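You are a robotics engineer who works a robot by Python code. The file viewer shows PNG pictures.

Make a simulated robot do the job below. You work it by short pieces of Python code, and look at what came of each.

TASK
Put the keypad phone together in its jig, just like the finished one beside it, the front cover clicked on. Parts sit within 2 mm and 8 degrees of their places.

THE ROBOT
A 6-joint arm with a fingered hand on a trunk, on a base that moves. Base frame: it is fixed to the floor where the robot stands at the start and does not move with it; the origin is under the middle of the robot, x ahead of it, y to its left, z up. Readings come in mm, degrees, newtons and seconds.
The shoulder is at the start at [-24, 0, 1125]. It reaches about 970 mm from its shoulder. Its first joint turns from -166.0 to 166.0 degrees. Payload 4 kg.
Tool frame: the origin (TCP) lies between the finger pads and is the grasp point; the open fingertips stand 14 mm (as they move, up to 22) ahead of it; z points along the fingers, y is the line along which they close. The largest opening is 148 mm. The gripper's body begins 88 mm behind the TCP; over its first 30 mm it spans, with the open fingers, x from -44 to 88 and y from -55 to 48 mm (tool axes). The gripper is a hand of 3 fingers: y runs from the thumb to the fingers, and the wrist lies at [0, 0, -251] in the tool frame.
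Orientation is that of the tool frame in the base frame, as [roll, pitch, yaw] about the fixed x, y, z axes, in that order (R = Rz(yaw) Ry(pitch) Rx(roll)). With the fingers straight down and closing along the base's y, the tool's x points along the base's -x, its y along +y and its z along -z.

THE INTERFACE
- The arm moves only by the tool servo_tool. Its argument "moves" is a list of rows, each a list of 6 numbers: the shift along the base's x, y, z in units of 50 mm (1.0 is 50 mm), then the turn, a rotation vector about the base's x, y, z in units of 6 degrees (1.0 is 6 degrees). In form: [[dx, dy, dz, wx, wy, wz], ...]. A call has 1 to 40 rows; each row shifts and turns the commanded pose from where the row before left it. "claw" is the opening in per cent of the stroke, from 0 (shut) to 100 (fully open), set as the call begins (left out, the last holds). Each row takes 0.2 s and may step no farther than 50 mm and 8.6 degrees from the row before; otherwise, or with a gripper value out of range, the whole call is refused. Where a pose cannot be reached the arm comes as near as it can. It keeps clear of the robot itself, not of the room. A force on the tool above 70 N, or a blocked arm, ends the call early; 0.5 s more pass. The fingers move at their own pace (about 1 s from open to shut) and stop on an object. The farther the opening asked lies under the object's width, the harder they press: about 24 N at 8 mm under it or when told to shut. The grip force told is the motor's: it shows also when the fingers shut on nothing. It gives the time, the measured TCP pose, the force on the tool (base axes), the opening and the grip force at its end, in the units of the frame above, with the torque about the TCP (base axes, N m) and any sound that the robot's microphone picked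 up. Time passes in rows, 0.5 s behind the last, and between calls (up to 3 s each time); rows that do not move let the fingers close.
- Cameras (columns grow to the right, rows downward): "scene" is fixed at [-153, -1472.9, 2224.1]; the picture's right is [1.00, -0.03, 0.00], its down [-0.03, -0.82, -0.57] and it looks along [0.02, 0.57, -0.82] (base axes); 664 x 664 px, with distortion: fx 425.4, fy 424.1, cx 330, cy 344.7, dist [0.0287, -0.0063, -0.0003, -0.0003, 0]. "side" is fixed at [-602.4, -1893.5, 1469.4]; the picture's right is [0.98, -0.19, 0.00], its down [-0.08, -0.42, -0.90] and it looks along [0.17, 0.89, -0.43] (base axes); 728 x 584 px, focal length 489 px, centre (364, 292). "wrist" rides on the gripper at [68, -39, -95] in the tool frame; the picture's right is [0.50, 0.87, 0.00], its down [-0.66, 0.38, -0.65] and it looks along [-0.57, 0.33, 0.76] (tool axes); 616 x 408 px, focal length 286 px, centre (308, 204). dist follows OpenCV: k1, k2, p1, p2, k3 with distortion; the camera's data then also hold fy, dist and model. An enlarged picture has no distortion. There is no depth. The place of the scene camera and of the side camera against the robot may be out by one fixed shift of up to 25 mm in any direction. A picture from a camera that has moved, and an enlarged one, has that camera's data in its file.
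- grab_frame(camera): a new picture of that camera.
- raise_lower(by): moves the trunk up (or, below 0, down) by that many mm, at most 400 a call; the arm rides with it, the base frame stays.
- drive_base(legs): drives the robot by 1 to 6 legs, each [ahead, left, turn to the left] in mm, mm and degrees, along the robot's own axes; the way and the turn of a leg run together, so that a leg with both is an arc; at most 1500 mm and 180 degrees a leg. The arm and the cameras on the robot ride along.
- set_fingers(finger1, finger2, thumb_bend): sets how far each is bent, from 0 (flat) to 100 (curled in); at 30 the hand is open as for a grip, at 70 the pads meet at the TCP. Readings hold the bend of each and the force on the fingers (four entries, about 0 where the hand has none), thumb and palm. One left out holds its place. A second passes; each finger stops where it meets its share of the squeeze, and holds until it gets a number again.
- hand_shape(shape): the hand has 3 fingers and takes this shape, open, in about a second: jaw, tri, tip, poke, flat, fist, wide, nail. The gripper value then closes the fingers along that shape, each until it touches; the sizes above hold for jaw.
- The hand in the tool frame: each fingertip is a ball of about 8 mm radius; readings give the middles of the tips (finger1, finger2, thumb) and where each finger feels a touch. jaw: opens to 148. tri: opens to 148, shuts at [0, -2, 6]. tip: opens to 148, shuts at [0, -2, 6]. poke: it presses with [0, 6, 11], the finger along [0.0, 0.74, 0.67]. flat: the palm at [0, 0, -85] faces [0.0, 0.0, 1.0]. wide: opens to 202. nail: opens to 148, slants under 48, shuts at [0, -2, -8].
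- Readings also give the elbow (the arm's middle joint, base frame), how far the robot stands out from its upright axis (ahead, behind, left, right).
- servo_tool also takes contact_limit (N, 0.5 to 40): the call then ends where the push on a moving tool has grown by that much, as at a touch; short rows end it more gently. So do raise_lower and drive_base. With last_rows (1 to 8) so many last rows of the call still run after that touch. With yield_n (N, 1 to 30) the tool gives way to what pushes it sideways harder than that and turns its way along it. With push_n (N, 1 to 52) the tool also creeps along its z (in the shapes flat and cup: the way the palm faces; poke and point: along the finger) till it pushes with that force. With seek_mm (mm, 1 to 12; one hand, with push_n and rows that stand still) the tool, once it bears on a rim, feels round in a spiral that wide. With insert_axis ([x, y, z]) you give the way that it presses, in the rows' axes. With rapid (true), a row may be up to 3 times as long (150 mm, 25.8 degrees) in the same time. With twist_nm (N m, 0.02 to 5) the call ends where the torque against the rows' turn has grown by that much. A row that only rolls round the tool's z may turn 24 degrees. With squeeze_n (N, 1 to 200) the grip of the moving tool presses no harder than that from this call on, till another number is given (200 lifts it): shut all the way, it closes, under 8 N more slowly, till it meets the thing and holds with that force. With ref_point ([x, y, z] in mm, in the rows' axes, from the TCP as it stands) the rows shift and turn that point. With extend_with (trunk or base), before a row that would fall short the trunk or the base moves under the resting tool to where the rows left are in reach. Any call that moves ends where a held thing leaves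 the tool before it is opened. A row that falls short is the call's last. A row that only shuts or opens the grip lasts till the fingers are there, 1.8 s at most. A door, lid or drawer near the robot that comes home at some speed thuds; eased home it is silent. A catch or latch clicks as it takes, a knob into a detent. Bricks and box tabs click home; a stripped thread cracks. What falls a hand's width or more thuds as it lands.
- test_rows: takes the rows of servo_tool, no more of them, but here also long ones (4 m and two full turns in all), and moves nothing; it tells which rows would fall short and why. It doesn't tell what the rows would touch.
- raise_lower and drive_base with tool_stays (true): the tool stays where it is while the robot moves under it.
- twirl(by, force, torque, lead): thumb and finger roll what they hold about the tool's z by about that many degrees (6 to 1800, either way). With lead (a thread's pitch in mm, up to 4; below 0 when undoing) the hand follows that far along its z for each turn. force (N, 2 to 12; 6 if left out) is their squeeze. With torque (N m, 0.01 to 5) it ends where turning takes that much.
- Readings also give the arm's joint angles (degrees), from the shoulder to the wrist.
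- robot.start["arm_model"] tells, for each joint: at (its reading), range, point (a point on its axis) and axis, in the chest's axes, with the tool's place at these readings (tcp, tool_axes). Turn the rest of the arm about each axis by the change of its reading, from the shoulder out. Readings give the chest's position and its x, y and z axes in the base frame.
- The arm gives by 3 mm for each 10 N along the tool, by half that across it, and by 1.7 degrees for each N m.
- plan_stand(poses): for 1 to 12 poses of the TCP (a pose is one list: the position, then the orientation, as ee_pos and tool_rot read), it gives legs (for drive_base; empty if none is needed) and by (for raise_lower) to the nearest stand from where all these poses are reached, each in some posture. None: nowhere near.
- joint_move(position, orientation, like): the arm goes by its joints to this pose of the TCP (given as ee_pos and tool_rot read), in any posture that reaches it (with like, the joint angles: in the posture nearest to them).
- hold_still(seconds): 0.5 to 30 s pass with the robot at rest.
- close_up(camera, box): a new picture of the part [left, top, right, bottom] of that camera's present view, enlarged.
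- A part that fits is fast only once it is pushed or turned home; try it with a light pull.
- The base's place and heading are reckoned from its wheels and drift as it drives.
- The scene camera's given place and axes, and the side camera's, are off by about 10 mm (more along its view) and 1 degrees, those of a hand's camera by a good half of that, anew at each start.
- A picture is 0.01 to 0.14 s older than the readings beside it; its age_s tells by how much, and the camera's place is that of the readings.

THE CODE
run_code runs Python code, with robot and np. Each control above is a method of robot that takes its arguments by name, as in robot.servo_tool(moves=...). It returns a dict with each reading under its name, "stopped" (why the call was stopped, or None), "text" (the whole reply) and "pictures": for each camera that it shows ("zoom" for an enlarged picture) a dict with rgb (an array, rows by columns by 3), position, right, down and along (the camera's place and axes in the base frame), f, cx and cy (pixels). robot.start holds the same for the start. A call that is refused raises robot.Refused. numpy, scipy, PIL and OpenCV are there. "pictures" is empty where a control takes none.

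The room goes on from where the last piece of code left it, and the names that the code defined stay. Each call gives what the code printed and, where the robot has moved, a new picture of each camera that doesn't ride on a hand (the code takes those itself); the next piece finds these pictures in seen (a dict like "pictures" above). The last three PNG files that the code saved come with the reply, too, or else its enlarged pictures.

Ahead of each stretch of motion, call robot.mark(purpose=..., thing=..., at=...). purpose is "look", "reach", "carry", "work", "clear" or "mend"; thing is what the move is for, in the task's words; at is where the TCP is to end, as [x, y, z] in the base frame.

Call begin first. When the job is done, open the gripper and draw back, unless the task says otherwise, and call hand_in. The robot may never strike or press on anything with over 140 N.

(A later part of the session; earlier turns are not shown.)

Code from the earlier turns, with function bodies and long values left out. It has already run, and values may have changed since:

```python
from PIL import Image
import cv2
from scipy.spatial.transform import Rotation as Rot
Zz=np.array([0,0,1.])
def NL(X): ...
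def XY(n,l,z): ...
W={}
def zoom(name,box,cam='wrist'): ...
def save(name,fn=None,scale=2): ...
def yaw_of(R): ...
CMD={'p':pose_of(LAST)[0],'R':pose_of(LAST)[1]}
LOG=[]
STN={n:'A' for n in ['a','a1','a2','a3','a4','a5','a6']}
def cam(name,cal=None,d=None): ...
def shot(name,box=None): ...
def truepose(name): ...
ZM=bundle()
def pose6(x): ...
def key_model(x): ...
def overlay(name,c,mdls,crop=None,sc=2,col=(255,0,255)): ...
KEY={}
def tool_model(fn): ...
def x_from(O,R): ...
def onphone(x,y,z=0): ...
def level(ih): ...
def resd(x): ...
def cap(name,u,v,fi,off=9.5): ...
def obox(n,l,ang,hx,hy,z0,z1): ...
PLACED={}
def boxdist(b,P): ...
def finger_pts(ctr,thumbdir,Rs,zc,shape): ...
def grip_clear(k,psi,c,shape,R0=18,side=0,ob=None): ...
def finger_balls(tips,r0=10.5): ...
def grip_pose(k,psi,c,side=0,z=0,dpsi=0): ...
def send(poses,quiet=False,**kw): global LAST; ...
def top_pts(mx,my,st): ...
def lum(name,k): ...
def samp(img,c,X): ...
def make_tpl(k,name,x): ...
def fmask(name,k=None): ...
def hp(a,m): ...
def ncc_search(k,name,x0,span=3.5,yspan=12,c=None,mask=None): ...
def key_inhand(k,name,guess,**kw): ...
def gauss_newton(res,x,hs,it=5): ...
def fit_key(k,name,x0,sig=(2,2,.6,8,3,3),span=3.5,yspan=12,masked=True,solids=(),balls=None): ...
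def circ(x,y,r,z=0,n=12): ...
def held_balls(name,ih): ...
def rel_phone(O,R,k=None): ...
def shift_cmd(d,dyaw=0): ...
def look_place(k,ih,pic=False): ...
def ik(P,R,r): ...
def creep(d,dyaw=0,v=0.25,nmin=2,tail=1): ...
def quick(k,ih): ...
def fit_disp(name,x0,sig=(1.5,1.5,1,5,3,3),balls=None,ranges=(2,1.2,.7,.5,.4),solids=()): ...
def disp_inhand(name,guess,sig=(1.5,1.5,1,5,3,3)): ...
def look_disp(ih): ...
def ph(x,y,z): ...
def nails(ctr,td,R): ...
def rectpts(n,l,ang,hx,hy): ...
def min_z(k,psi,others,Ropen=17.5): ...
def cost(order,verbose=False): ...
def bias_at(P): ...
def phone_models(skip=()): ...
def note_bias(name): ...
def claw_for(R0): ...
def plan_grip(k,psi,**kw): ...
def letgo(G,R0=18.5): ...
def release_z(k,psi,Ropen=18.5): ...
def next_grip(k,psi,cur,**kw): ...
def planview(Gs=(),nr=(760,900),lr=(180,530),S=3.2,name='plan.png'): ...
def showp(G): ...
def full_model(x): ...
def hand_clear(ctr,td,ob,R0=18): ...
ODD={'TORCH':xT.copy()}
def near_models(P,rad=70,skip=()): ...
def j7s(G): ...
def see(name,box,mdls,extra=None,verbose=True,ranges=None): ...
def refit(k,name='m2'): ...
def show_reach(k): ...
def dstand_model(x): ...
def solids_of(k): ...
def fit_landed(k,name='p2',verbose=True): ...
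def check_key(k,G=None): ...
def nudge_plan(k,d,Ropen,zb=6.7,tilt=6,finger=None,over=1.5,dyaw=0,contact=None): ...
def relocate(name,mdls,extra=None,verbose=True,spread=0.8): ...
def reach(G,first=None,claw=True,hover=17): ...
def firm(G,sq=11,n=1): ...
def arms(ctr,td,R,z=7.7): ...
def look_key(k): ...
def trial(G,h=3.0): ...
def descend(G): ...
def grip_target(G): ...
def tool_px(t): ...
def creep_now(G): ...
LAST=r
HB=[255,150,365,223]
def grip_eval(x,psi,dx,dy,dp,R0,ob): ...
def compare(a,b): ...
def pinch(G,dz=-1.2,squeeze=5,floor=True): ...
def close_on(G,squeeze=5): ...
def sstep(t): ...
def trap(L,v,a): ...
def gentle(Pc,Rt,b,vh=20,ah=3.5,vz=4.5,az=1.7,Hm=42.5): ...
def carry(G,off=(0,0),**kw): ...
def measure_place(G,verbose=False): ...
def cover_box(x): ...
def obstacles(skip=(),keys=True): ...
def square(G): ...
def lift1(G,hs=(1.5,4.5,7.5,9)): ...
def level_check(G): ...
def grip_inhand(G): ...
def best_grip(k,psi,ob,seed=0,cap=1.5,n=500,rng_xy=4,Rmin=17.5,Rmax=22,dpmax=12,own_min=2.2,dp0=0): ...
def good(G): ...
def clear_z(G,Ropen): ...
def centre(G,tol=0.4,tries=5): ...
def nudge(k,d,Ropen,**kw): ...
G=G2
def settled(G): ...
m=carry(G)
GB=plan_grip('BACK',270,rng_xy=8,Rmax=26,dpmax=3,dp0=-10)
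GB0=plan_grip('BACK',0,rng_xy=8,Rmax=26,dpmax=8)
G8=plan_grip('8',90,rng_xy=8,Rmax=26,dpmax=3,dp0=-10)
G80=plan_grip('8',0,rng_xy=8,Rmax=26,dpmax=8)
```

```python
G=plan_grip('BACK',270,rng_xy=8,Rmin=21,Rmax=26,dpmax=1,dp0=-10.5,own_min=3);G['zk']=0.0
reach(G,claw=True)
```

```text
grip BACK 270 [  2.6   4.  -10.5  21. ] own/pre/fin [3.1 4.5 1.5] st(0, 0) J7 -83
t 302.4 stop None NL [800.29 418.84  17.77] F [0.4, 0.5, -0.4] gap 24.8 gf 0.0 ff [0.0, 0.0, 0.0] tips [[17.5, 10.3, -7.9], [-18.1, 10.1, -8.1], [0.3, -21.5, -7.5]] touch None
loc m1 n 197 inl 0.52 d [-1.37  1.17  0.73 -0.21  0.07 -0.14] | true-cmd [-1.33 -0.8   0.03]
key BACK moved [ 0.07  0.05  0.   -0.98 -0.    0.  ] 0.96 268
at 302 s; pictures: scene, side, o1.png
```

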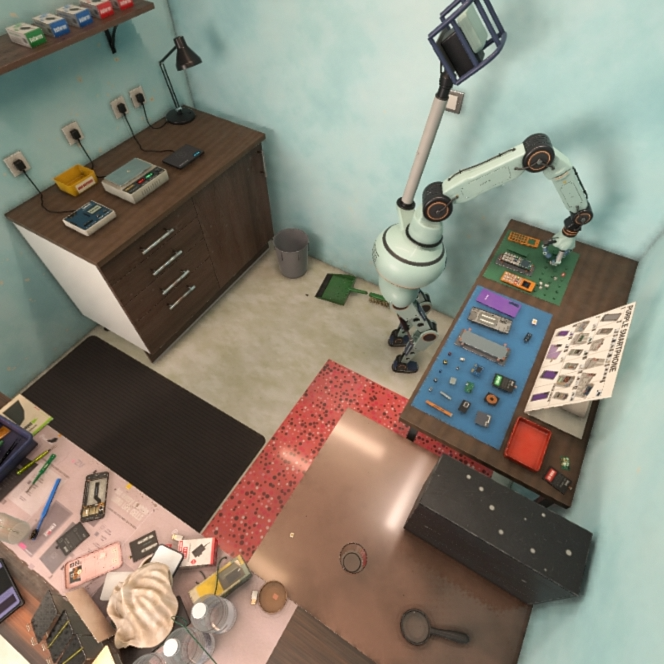

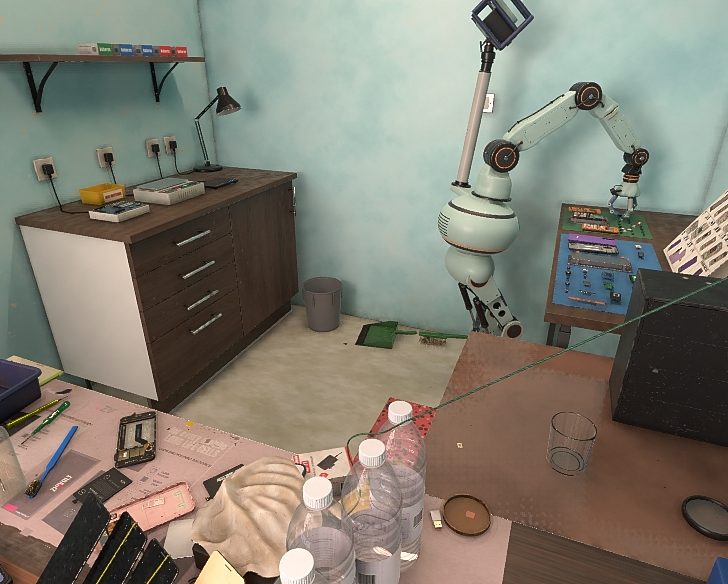

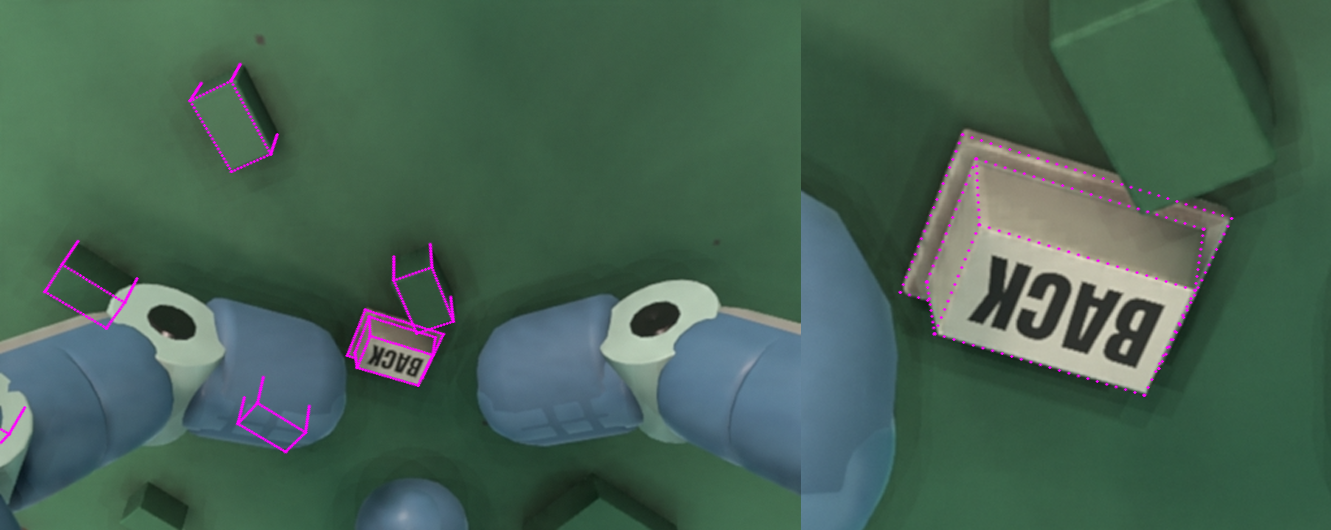

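```python
x=pinch(G);print(x is not None and good(G))
```

```text
t 303.8 stop None NL [800.34 420.06   0.47] F [-0.1, 1.0, 3.0] gap 25.2 gf 0.1 ff [1.0, 0.6, 0.9] tips [[17.5, 10.3, -7.9], [-18.1, 10.1, -8.1], [0.3, -21.5, -7.5]] touch [[15.4, 9.2, -0.2], [-16.3, 9.0, 0.4], [0.4, -19.9, 0.2]]
t 304.9 stop None NL [800.17 419.95   0.57] F [0.09, -0.07, 2.71] gap 9.2 gf 5.4 ff [5.1, 5.1, 5.7] tips [[11.6, 6.1, -8.4], [-11.9, 6.9, -8.6], [0.3, -12.0, -8.0]] touch [[7.7, 7.0, 0.2], [-6.8, 6.2, -0.9], [-0.3, -8.6, -2.8]]
in hand BACK [-0.01 -0.06  0.12] rot [ 1.97  0.78 -1.91] {'ncc0': 0.8, 'ncc': 0.99, 'vis': 0.75, 'n': 85, 'inl': 0.99}
grip good: False turn -1.9
False
at 305 s; pictures: scene, side, o2.png
```

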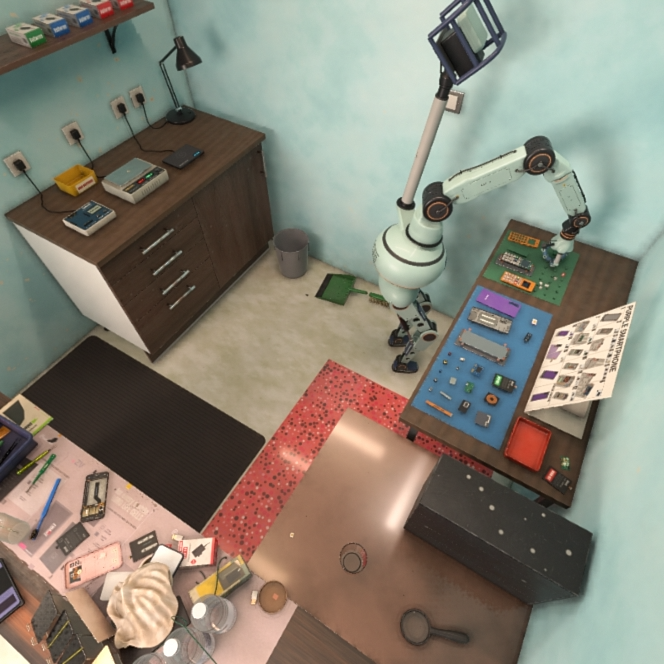

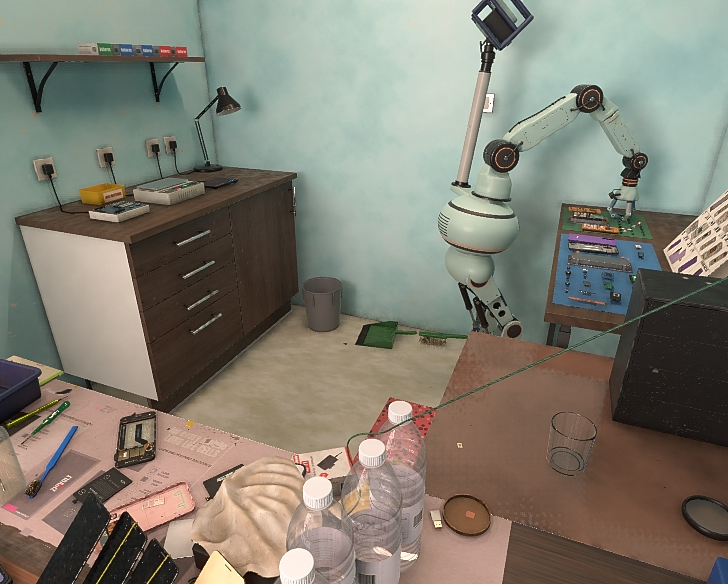

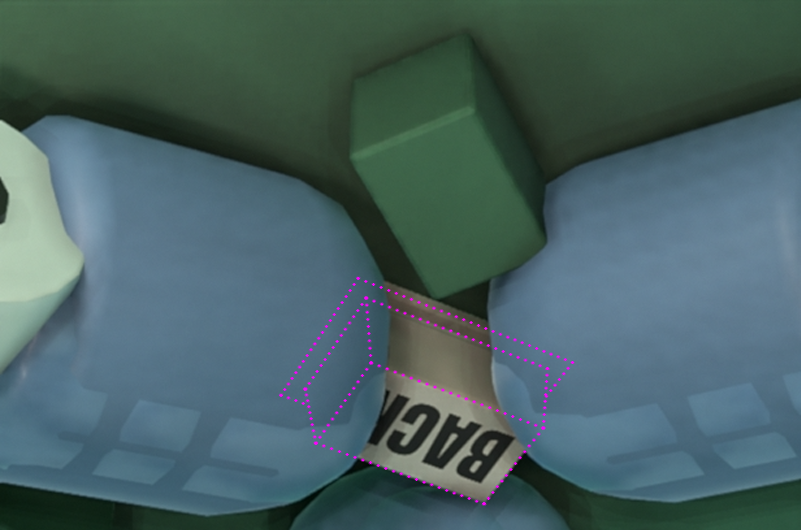

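```python
see('q1',[160,45,460,244],near_models(XY(*KEY['BACK'][:3]),rad=85,skip=('BACK',)))
P,R=truepose('q1');O=P+R@G['ih'][0];Rk=R@G['ih'][1];xk=x_from(O,Rk);print(xk.round(2),NL(P)-[0,0,ZM])
old=KEY['BACK'].copy();KEY['BACK']=np.r_[xk[:2],old[2],xk[3],0,0]
for psi,dp0,dm in [(270,-11,1),(270,11,1),(180,0,7),(0,-12,1),(90,10,2),(90,-10,2)]:
    g=plan_grip('BACK',psi,rng_xy=1.0 if psi%180 else 6,Rmin=16.5,Rmax=24,dpmax=dm,dp0=dp0)
for tg,kw,r in LOG:
    if 'claw' in kw and r['t']>60: print(r['t'],kw,NL(tg[0]).round(0),round(yaw_of(tg[1])),r['finger_gap'],r['stopped'])
```

```text
loc q1 n 102 inl 0.39 d [-1.54  0.27  0.93 -0.08 -0.04 -0.1 ] | true-cmd [-1.28 -0.27  1.93]
[800.1  420.23 851.99  16.56  -2.03   0.84] [800.07 420.29   0.78]
grip BACK 270 [  0.   0. -11.  18.] own/pre/fin [4.4 5.5 3.2] st(0, 0) J7 -72
grip BACK 270 [ 1.  1. 10. 18.] own/pre/fin [3.6 1.9 1.1] st(0, 0) J7 -93
grip BACK 180 [-5.1  5.1 -7.  21.3] own/pre/fin [2.2 0.3 0.6] st(0, 0) J7 14
grip BACK 0 [  6.   -2.2 -11.   19. ] own/pre/fin [2.8 0.8 0.7] st(1, 0) J7 -162
grip BACK 90 [ 1.  -1.  12.  17.8] own/pre/fin [ 3.  -3.7 -3.4] st(0, 0) J7 85
grip BACK 90 [  0.8   0.9 -10.   20. ] own/pre/fin [ 6.7 -6.8 -6.5] st(0, 0) J7 107
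74.9 {'claw': 30} [701. 312. 882.] -33 42.5 None
77.4 {'claw': 16} [700. 282. 882.] -33 22.0 None
86.2 {'claw': 12.592331947279732} [736. 448. 868.] 157 17.3 None
88.4 {'claw': 0, 'squeeze_n': 5} [736. 449. 851.] 156 9.9 None
95.0 {'claw': 12.837837837837839} [637. 332. 880.] 61 18.8 None
99.4 {'claw': 0, 'squeeze_n': 5} [609. 207. 849.] 48 10.8 None
105.1 {'claw': 14.800269513499867} [635. 298. 883.] -22 20.0 None
110.7 {'claw': 0, 'squeeze_n': 5} [606. 234. 851.] -92 9.6 None
116.7 {'claw': 15.611518572790366} [610. 315. 884.] -23 22.2 None
121.3 {'claw': 0, 'squeeze_n': 5} [794. 274. 851.] -61 11.0 None
126.6 {'claw': 13.72134371857467} [830. 273. 869.] 52 20.0 None
128.8 {'claw': 0, 'squeeze_n': 5} [831. 273. 851.] 53 11.1 None
136.0 {'claw': 14.18918918918919} [852. 504. 868.] 179 20.8 None
139.2 {'claw': 10.81081081081081} [853. 502. 847.] 176 15.8 None
140.3 {'claw': 0, 'squeeze_n': 5} [853. 502. 847.] 176 9.8 None
149.8 {'claw': 10.135135135135135} [649. 314. 882.] 31 14.5 None
155.2 {'claw': 14.18918918918919} [758. 438. 866.] -27 20.7 None
157.4 {'claw': 10.540540540540542} [758. 439. 848.] -28 16.2 stopped in row 3: the held thing left the tool; the commanded pose is now the measured one
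158.9 {'claw': 0, 'squeeze_n': 5} [759. 441. 851.] -28 4.5 None
162.3 {'claw': 14.18918918918919} [759. 433. 867.] 32 20.7 None
164.7 {'claw': 0, 'squeeze_n': 5} [760. 433. 850.] 38 11.8 None
166.5 {'claw': 0, 'squeeze_n': 12} [760. 433. 850.] 38 11.5 None
168.5 {'claw': 12.162162162162163} [762. 433. 855.] 57 18.4 None
170.4 {'claw': 0, 'squeeze_n': 5} [762. 433. 854.] 60 6.4 None
176.5 {'claw': 12.162162162162163} [750. 428. 868.] 147 17.3 None
178.8 {'claw': 0, 'squeeze_n': 4} [751. 428. 855.] 144 6.5 None
184.1 {'claw': 0, 'squeeze_n': 10} [751. 428. 858.] 144 5.6 None
186.5 {'claw': 13.513513513513514} [751. 428. 894.] 144 19.6 None
189.0 {'claw': 13.513513513513514} [751. 428. 875.] 144 70.0 None
190.3 {'claw': 13.513513513513514} [751. 428. 875.] 144 19.4 None
192.9 {'claw': 0, 'squeeze_n': 5} [750. 428. 866.] 144 6.4 None
195.7 {'claw': 13.513513513513514, 'squeeze_n': 200} [751. 427. 889.] 144 19.0 None
201.0 {'claw': 13.513513513513514} [751. 427. 870.] 144 20.1 None
203.7 {'claw': 0, 'squeeze_n': 5} [751. 427. 850.] 142 11.5 None
212.7 {'claw': 12.837837837837839} [608. 298. 886.] -124 18.6 None
219.2 {'claw': 0, 'squeeze_n': 5} [753. 499. 850.] 129 10.4 None
225.8 {'claw': 15.992747738779752} [662. 332. 886.] 46 22.8 None
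230.8 {'claw': 0, 'squeeze_n': 5} [870. 408. 857.] 56 10.7 None
238.2 {'claw': 12.837837837837839} [615. 332. 886.] 58 19.0 None
243.0 {'claw': 0, 'squeeze_n': 5} [855. 444. 848.] 89 11.7 None
251.7 {'claw': 13.513513513513514} [648. 299. 885.] -26 19.0 None
257.8 {'claw': 0, 'squeeze_n': 5} [868. 207. 857.] 48 10.7 None
266.6 {'claw': 19.689016353043094} [664. 315. 886.] 58 29.5 None
274.9 {'claw': 0, 'squeeze_n': 5} [838. 223. 849.] 62 8.9 None
282.2 {'claw': 19.572345400953058} [652. 332. 886.] 52 28.3 None
290.2 {'claw': 0, 'squeeze_n': 5} [797. 344. 850.] 66 7.1 None
298.7 {'claw': 11.486486486486486} [627. 333. 887.] 56 15.8 None
302.4 {'claw': 17.56756756756757} [801. 421. 868.] 163 24.8 None
304.9 {'claw': 0, 'squeeze_n': 5} [801. 421. 850.] 162 9.2 None
at 305 s; pictures: 758_zoom.png
```

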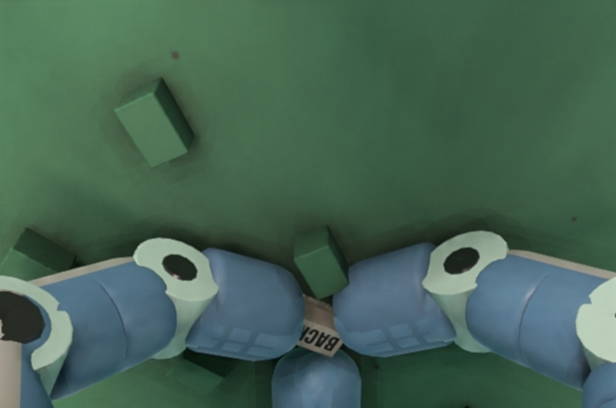

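```python
G=dict(k='BACK',psi=270,p=np.array([0,0,-11.5,17.2]),zk=0.0)
Pg,Rg=grip_target(G);robot.mark(purpose='mend',thing='key BACK, firmer grip',at=Pg.tolist())
p0=CMD['p'].copy();R0_=CMD['R'].copy();rv=Rot.from_matrix(Rg@R0_.T).as_rotvec();print(np.degrees(rv))
b=np.r_[(P-p0)[:2],0.]
tgt=Pg-b;tgt[2]=p0[2]+4.0
poses=[(p0,R0_),(p0+Zz*1.2,R0_)]+[(p0+(tgt-p0)*t+Zz*(1-t)*1.5,Rot.from_rotvec(rv*t).as_matrix()@R0_) for t in (0.4,0.8,1)]
r=send(poses,claw=claw_for(17.2))
look_key('BACK')
```

```text
[-0.   0.  -9.6]
t 306.9 stop None NL [799.26 420.8    4.27] F [-0.6, 0.4, 0.2] gap 19.3 gf 0.0 ff [0.0, 0.1, 0.0] tips [[14.7, 8.9, -8.7], [-14.4, 9.2, -8.5], [-0.2, -17.4, -7.6]] touch None
loc m1 n 101 inl 0.44 d [-1.14  2.05  0.4   0.04  0.05  0.09] | true-cmd [-2.54 -0.62  1.58]
BACK [ 0.09  0.5   0.01 -1.11  0.    0.  ] {'ncc0': 0.82, 'ncc': 0.98, 'vis': 1.0, 'n': 278, 'inl': 0.95}
key BACK moved [-0.01 -0.05  0.01  0.58  0.    0.  ] 0.97 145
at 307 s; pictures: scene, side, o1.png
```

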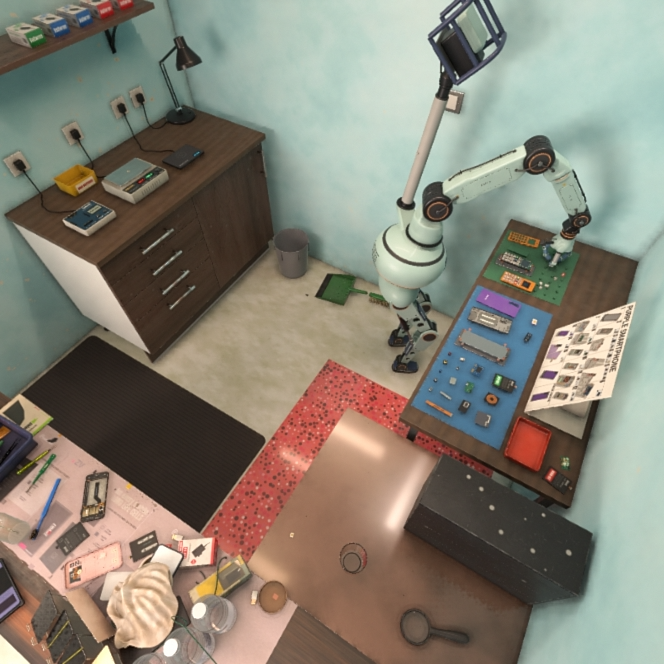

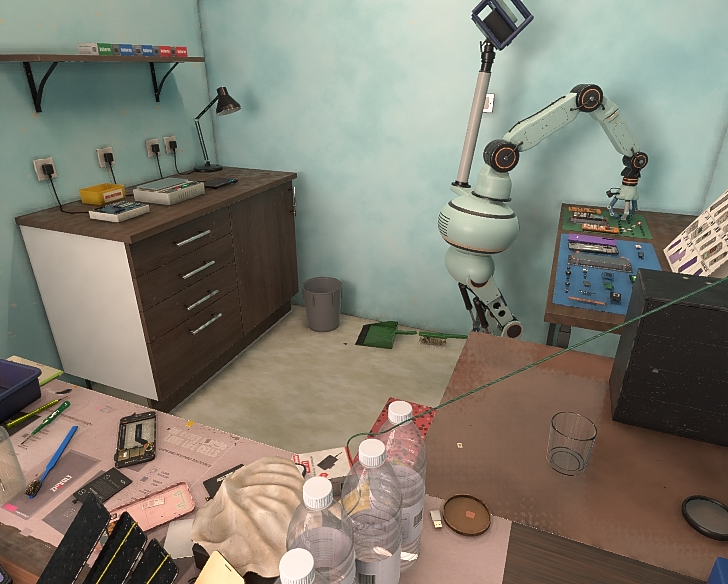

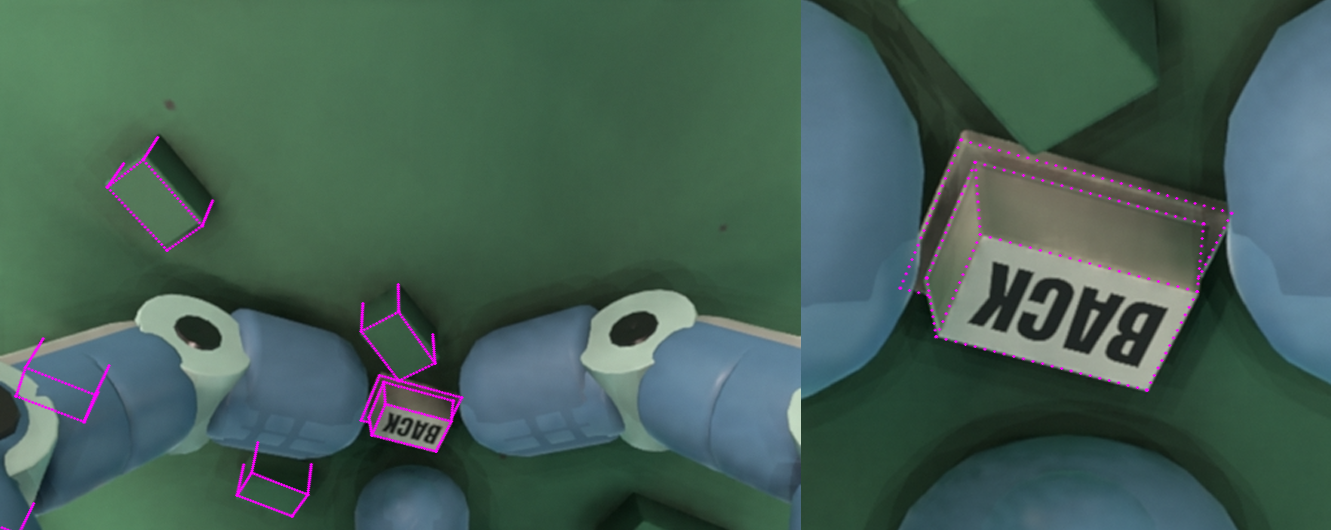

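```python
Pg,Rg=grip_target(G);Pt,Rt=truepose('m1')
b=0.6*(Pt-CMD['p'])+0.4*bias_at(Pg);print(b,bias_at(Pg),NL(Pg),NL(Pt))
Pc=Pg-b;Pc[2]=p0[2]
robot.mark(purpose='reach',thing='key BACK',at=Pg.tolist())
r=send([(Pc+Zz*h,Rg) for h in (2.2,0.5,0)])
x=close_on(G);print(good(G))
```

```text
[-2.2  -0.57  1.18] [-1.7  -0.5   0.58] [800.14 421.18 851.42] [799.2  419.74 855.76]
t 307.5 stop None NL [799.28 422.24  -0.23] F [0.3, -0.3, 3.0] gap 19.4 gf 0.0 ff [0.1, 1.6, 0.3] tips [[14.7, 8.9, -8.7], [-14.4, 9.2, -8.5], [-0.2, -17.4, -7.6]] touch [None, [-13.5, 8.4, -0.1], [-0.6, -17.9, 0.3]]
t 308.6 stop None NL [799.03 422.44  -0.43] F [0.02, 0.12, 2.34] gap 10.3 gf 4.9 ff [5.3, 5.0, 4.5] tips [[12.0, 6.6, -8.3], [-12.7, 5.8, -8.1], [0.3, -11.4, -8.7]] touch [[7.2, 7.2, -1.4], [-5.8, 7.3, -0.5], [-0.3, -7.4, -2.7]]
in hand BACK [-0.44  0.69 -0.12] rot [ 4.3   0.71 -7.87] {'ncc0': 0.76, 'ncc': 0.99, 'vis': 0.77, 'n': 79, 'inl': 1.0}
grip good: True turn -7.9
True
at 309 s; pictures: scene, side, o2.png
```

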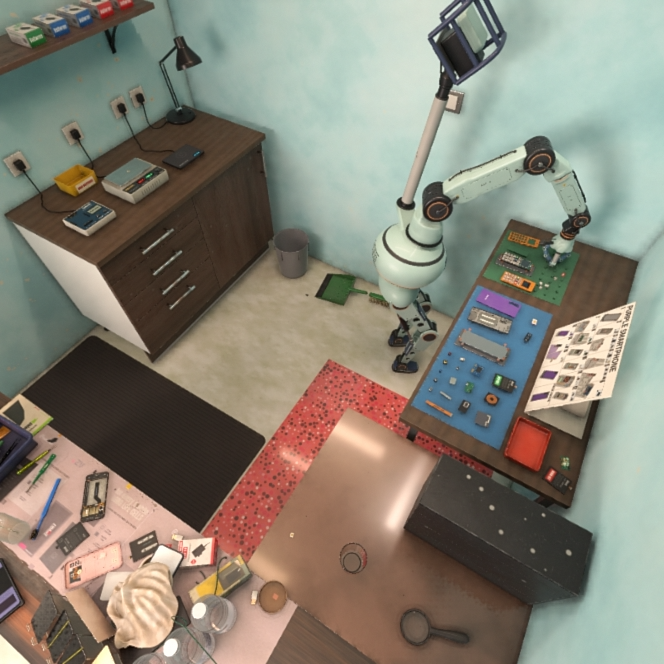

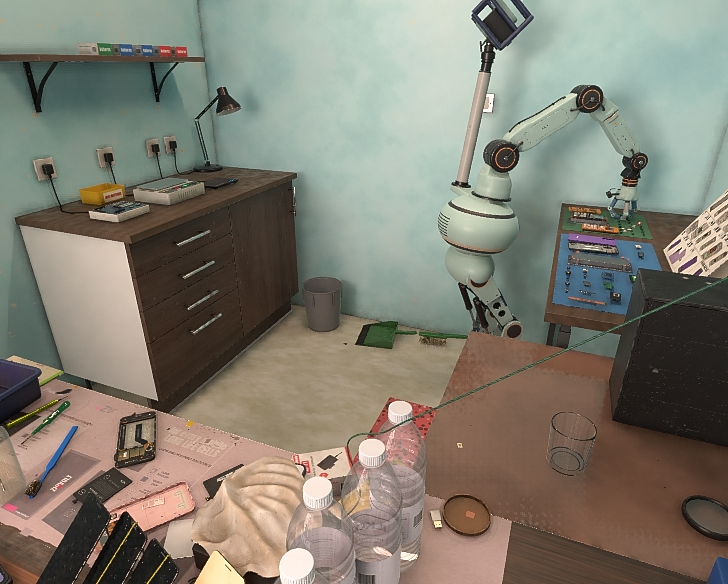

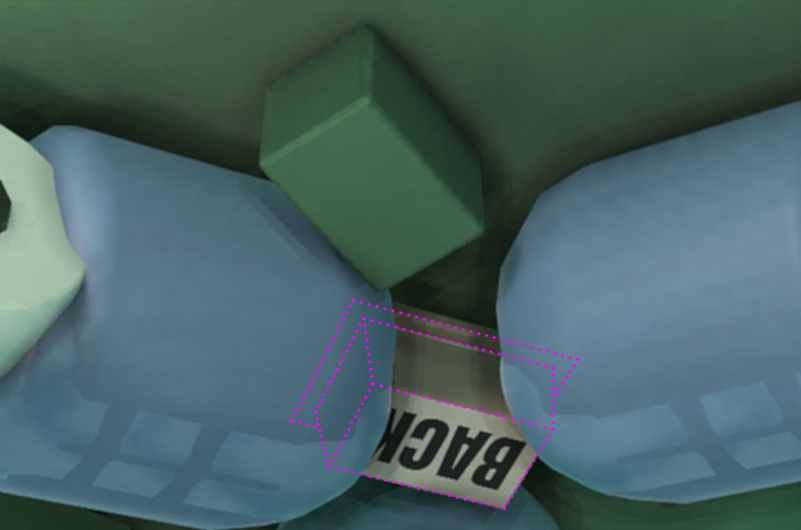

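```python
def settled(G):
    ff=[LAST['finger forces'][i] for i in (0,1,4)];tilt=np.degrees(np.arccos(min(1,abs(G['ih'][1][2,2]))));s=abs(square(G))
    return np.linalg.norm(G['ih'][0]-G['ih0'][0])<1.0 and min(ff)>3 and tilt<5 and G['info']['ncc']>0.88 and (s<7 if G['psi']%180==0 else 6<s<16)
ok=lift1(G);print('lift',ok,settled(G))
if ok or settled(G):
    m=carry(G,vh=16,ah=2.7,vz=3.7,az=1.4)
    if m is not None:
        print('centred',centre(G,tol=0.35));showp(G)
```

```text
t 309.7 stop None NL [800.34 420.78   8.37] F [-0.6, -0.9, 0.3] gap 10.3 gf 4.7 ff [4.1, 4.0, 4.6] tips [[12.0, 6.6, -8.3], [-12.7, 5.8, -8.1], [0.3, -11.4, -8.7]] touch [[6.8, 7.4, -1.0], [-5.2, 6.5, -0.2], [0.0, -6.6, -3.9]]
in hand BACK [-0.46  0.69 -0.12] rot [ 0.67 -0.14  0.  ] {'ncc0': 0.82, 'ncc': 0.99, 'vis': 0.78, 'n': 83, 'inl': 0.9}
   apparent shift [-0.01  0.   -0.  ]
lift True False
rows 20 release z 6.8
t 313.9 stop None NL [671.08 297.61  35.37] F [0.3, 0.7, -1.1] gap 8.3 gf 5.4 ff [4.2, 7.1, 6.9] tips [[8.9, 6.4, -8.8], [-9.7, 4.9, -9.9], [0.0, -12.3, -8.7]] touch [[3.8, 5.8, -5.9], [-5.5, 3.0, -4.9], [-0.7, -7.2, -1.4]]
loc p1 n 488 inl 0.75 d [-1.53  1.24  0.67  0.15  0.07  0.3 ] | true-cmd [-2.25 -0.38  0.2 ]
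  key vs pocket [ 1.29  0.48  7.81 -0.82  0.58 16.34] | in hand [-2.03  1.92 -0.  ] ncc 0.96 loc 488 0.75 | ff [4.2, 7.1, 6.9] Fz -1.1 tz 7.8
  key vs pocket [ 0.13 -1.    7.93 -0.43  1.24 -0.05] | in hand [-1.96  1.96  0.01] ncc 0.95 loc 441 0.64 | ff [4.3, 7.0, 7.0] Fz 0.2 tz 7.9
  key vs pocket [-0.27 -1.24  6.96 -0.8   0.71  0.45] | in hand [-1.68  1.55  0.01] ncc 0.95 loc 424 0.6 | ff [3.6, 6.7, 7.8] Fz 0.2 tz 7.0
  key vs pocket [ 0.23  0.25  6.95 -0.65 -0.99 -0.66] | in hand [-1.84  1.68  0.  ] ncc 0.95 loc 425 0.65 | ff [3.4, 7.0, 8.0] Fz -0.4 tz 7.0
centred True
at 316 s; pictures: scene, side, o3.png, o2.png
```

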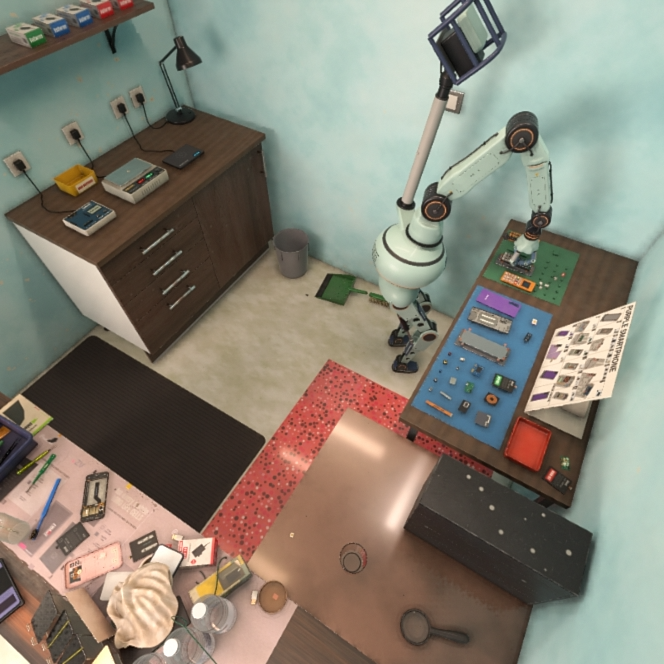

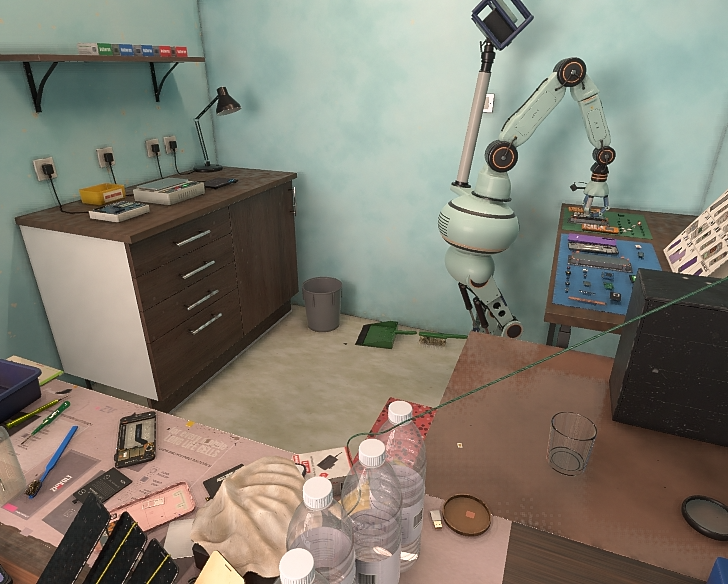

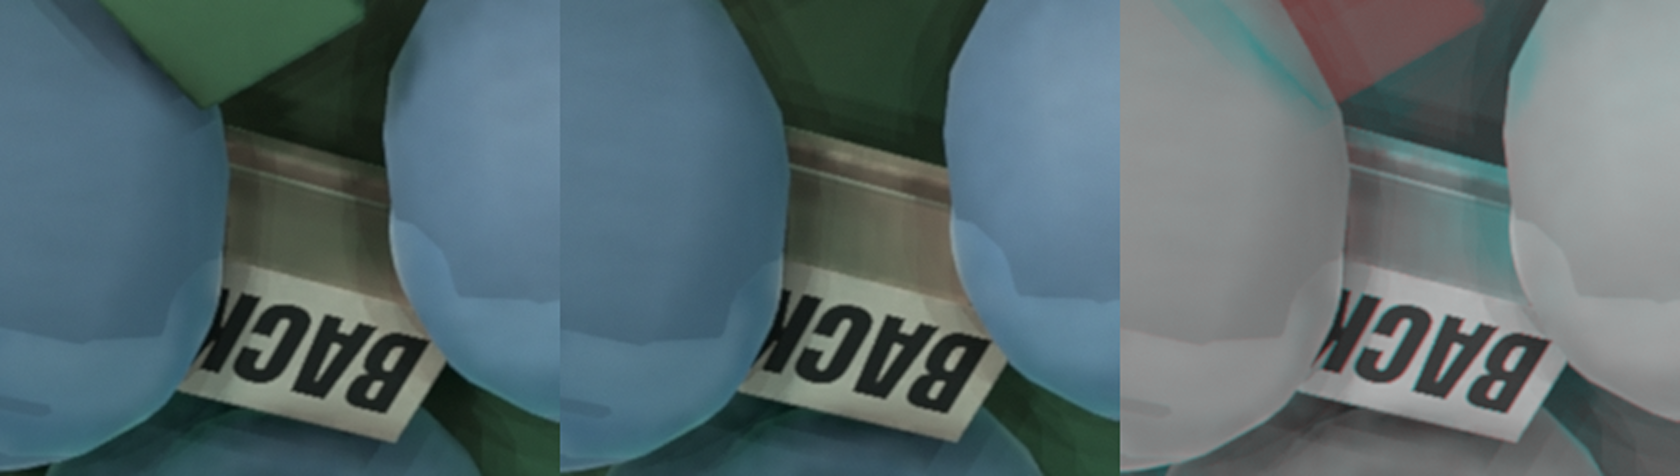

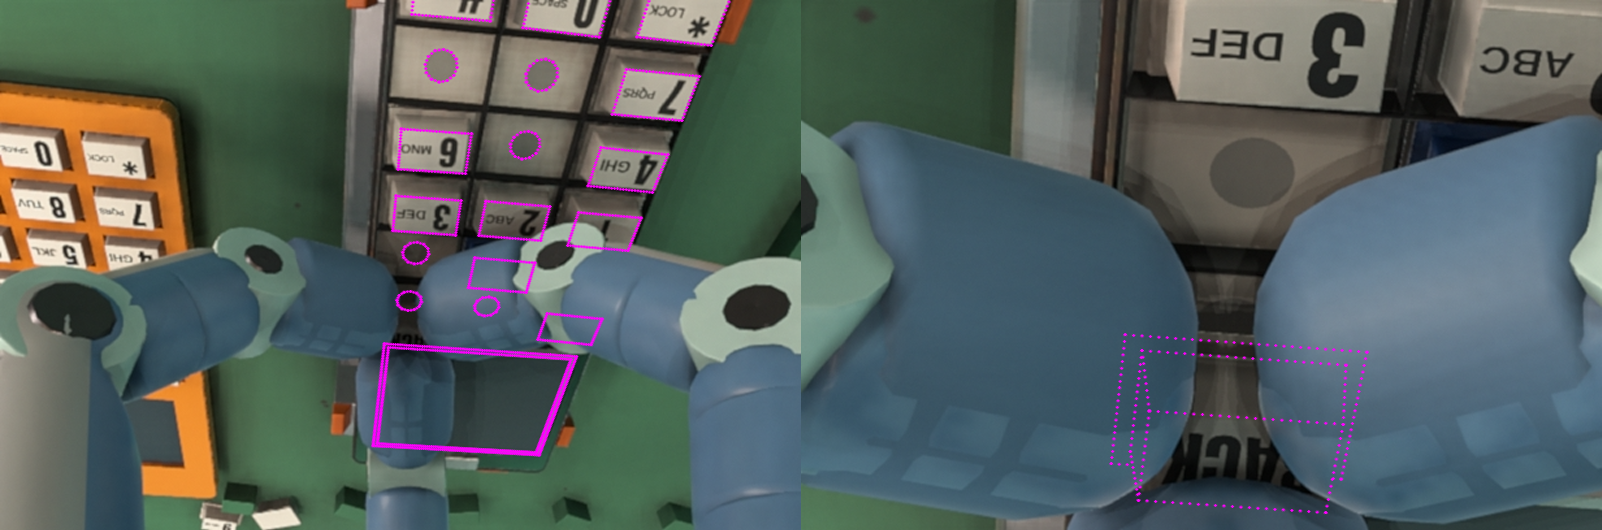

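```python
print(HB, LAST['fingertips'],LAST['touch'],LAST.get('finger bends'), {k:v for k,v in LAST.items() if 'bend' in k})
shot('h1',HB)
im=W['h1']['rgb'].astype(np.float32);im=(255*(im/255)**0.55).astype(np.uint8)
im2=W['m4']['rgb'].astype(np.float32);im2=(255*(im2/255)**0.55).astype(np.uint8)
cr=(slice(200,408),slice(190,470))
Image.fromarray(cv2.resize(np.hstack([im2[cr],im[cr]]),None,fx=3,fy=3,interpolation=cv2.INTER_CUBIC)).save('z1.png')
shot('h2',[262,150,362,216+0]);
uv=[ (HB[0]+HB[2])/2,(HB[1]+HB[3])/2];shot('h2',[uv[0]-50,uv[1]-10,uv[0]+50,uv[1]+56])
im=W['h2']['rgb'].astype(np.float32);im=(255*(im/255)**0.55).astype(np.uint8)
Image.fromarray(cv2.resize(im,None,fx=2,fy=2,interpolation=cv2.INTER_CUBIC)).save('z2.png')
```

```text
[255, 150, 365, 223] [[9.7, 5.3, -9.7], [-9.7, 4.9, -9.9], [0.0, -12.3, -8.7]] [[4.2, 5.7, -4.6], [-5.0, 3.6, -6.1], [-0.1, -5.7, -0.3]] None {'bend': [73.0, 73.0, 61.0]}
at 316 s; pictures: z1.png, z2.png
```

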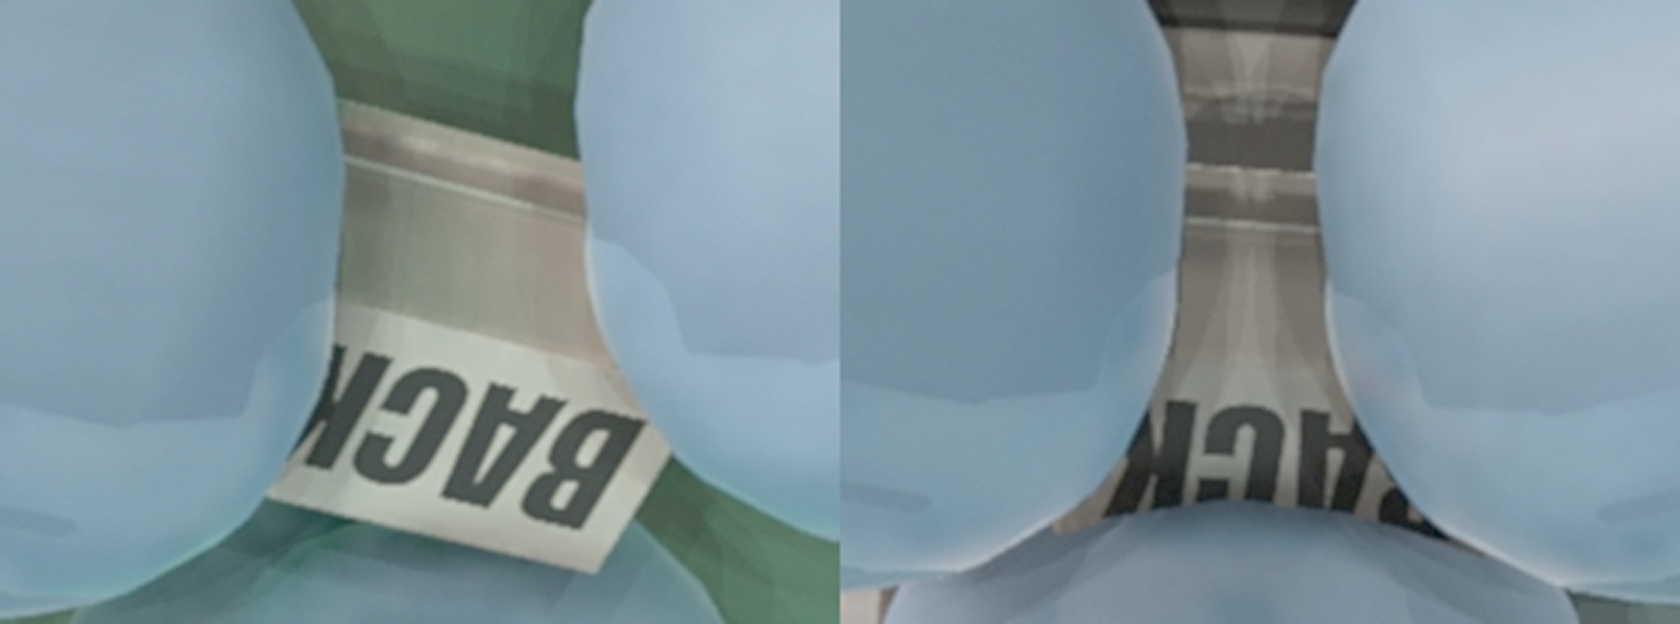

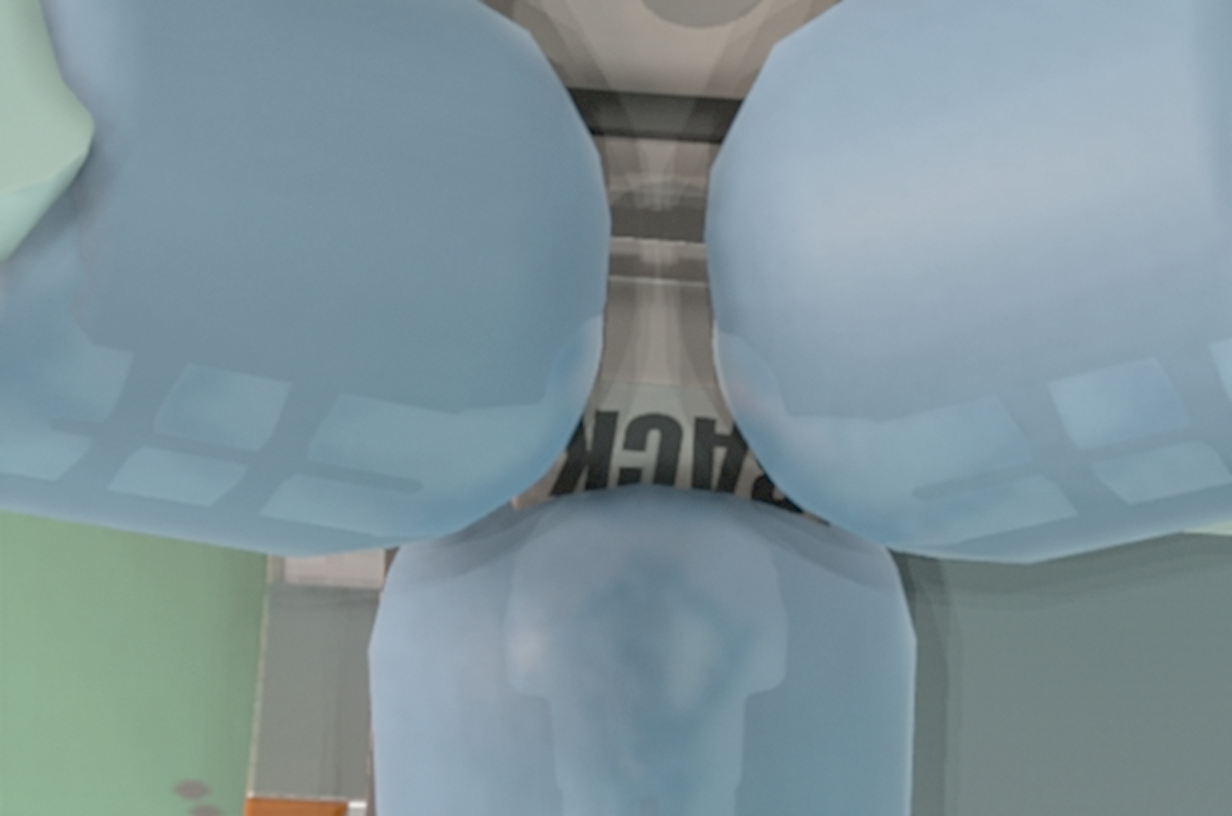

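```python
print(letgo(G,16.5))
```

```text
t 316.6 stop None NL [669.08 298.1   34.17] F [-0.21, -0.36, 0.12] gap 16.1 gf 0.1 ff [0.0, 5.8, 0.0] tips [[14.3, 6.9, -9.3], [-14.8, 7.1, -8.4], [-0.2, -16.9, -7.5]] touch [None, [-8.3, 6.7, -1.9], None]
LANDED BACK free fit [-2.89 -0.26  0.79 -0.52  5.7   2.75] final [-2.89 -0.26  0.79 -0.52  5.7   2.75] {'ncc0': 0.23, 'ncc': 0.3, 'vis': 0.96, 'n': 168, 'inl': 0.65} CHECK
False
at 317 s; pictures: scene, side, o3.png
```

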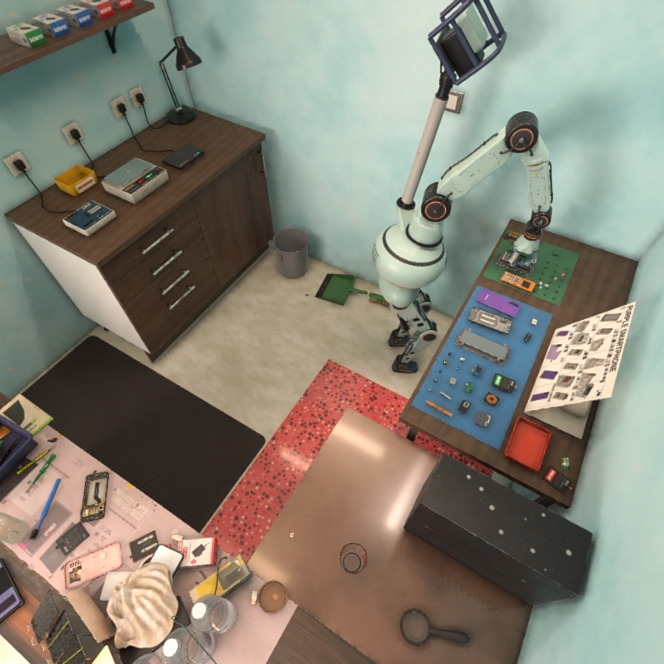

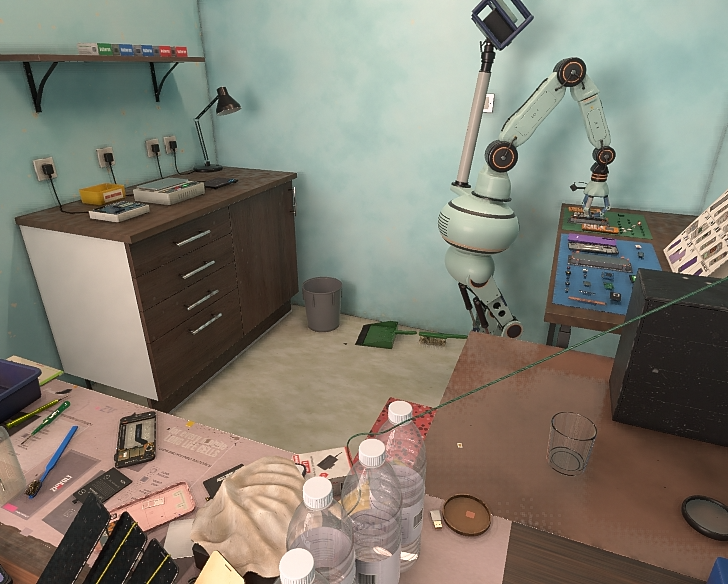

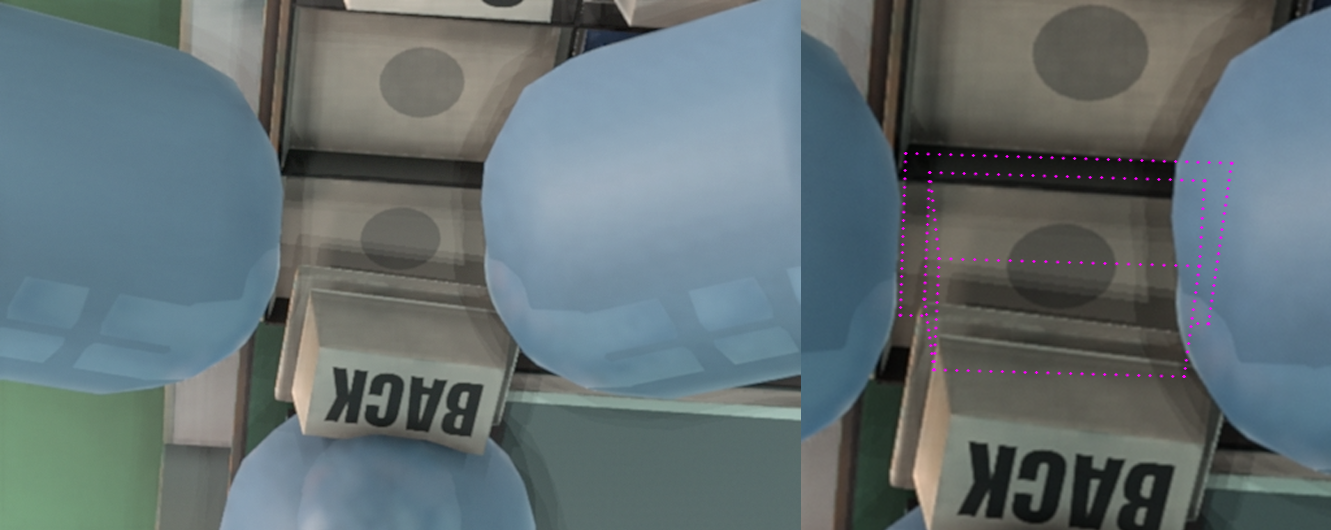

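```python
del PLACED['BACK']
uv=[(HB[0]+HB[2])/2,(HB[1]+HB[3])/2];HB2=[uv[0]-48,uv[1]-5,uv[0]+54,uv[1]+62.5]
see('p1',[130,60,490,298],phone_models(),extra=lambda n:held_balls(n,G['ih']))
shot('p2',HB2);STN['p2']='p1'
P,R=truepose('p2');res=[]
for dz in (-1.5,0,1.5):
    t=G['ih'][0]+np.array([-0.866,0.5,0])*3.8+np.array([-0.716,0.38,1])*dz
    x,info=fit_key('BACK','p2',x_from(P+R@t,R@G['ih'][1]),sig=(3,3,.05,10,8,8),span=3,yspan=12)
    O,Ro=pose6(x);print(dz,(R.T@(O-P)).round(2),rel_phone(O,Ro,'BACK'),info);res.append(x)
x,info=fit_key('BACK','p2',res[1],sig=(3,3,3,10,8,8),span=1,yspan=4);O,Ro=pose6(x);print('free',(R.T@(O-P)).round(2),rel_phone(O,Ro,'BACK'),info)
Image.fromarray(overlay('p2',cam('p2'),[key_model(x)],sc=2)).save('o1.png')
zoom('s1',[583,200,618,228],cam='side');save('s1',scale=1.5)
```

```text
loc p1 n 425 inl 0.65 d [-1.14  1.22 -1.    0.02  0.07  0.22] | true-cmd [-2.26 -0.6   0.84]
-1.5 [-2.98  2.59 -1.36] [ 1.54  0.07  8.33  0.83 -0.97 -3.28] {'ncc0': 0.81, 'ncc': 0.93, 'vis': 0.94, 'n': 215, 'inl': 0.81}
0 [-4.28  3.34  0.04] [ 3.02  0.22  6.92  0.63 -2.52 -3.12] {'ncc0': 0.82, 'ncc': 0.97, 'vis': 0.93, 'n': 229, 'inl': 0.81}
1.5 [-5.5   3.95  1.48] [ 4.38  0.27  5.48 -0.72 -2.75 -3.52] {'ncc0': 0.83, 'ncc': 0.97, 'vis': 0.93, 'n': 241, 'inl': 0.85}
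free [-5.16  3.75  1.08] [ 3.99  0.23  5.88 -0.64 -2.59 -3.56] {'ncc0': 0.84, 'ncc': 0.97, 'vis': 0.93, 'n': 240, 'inl': 0.83}
at 317 s; pictures: o1.png, s1.png
```

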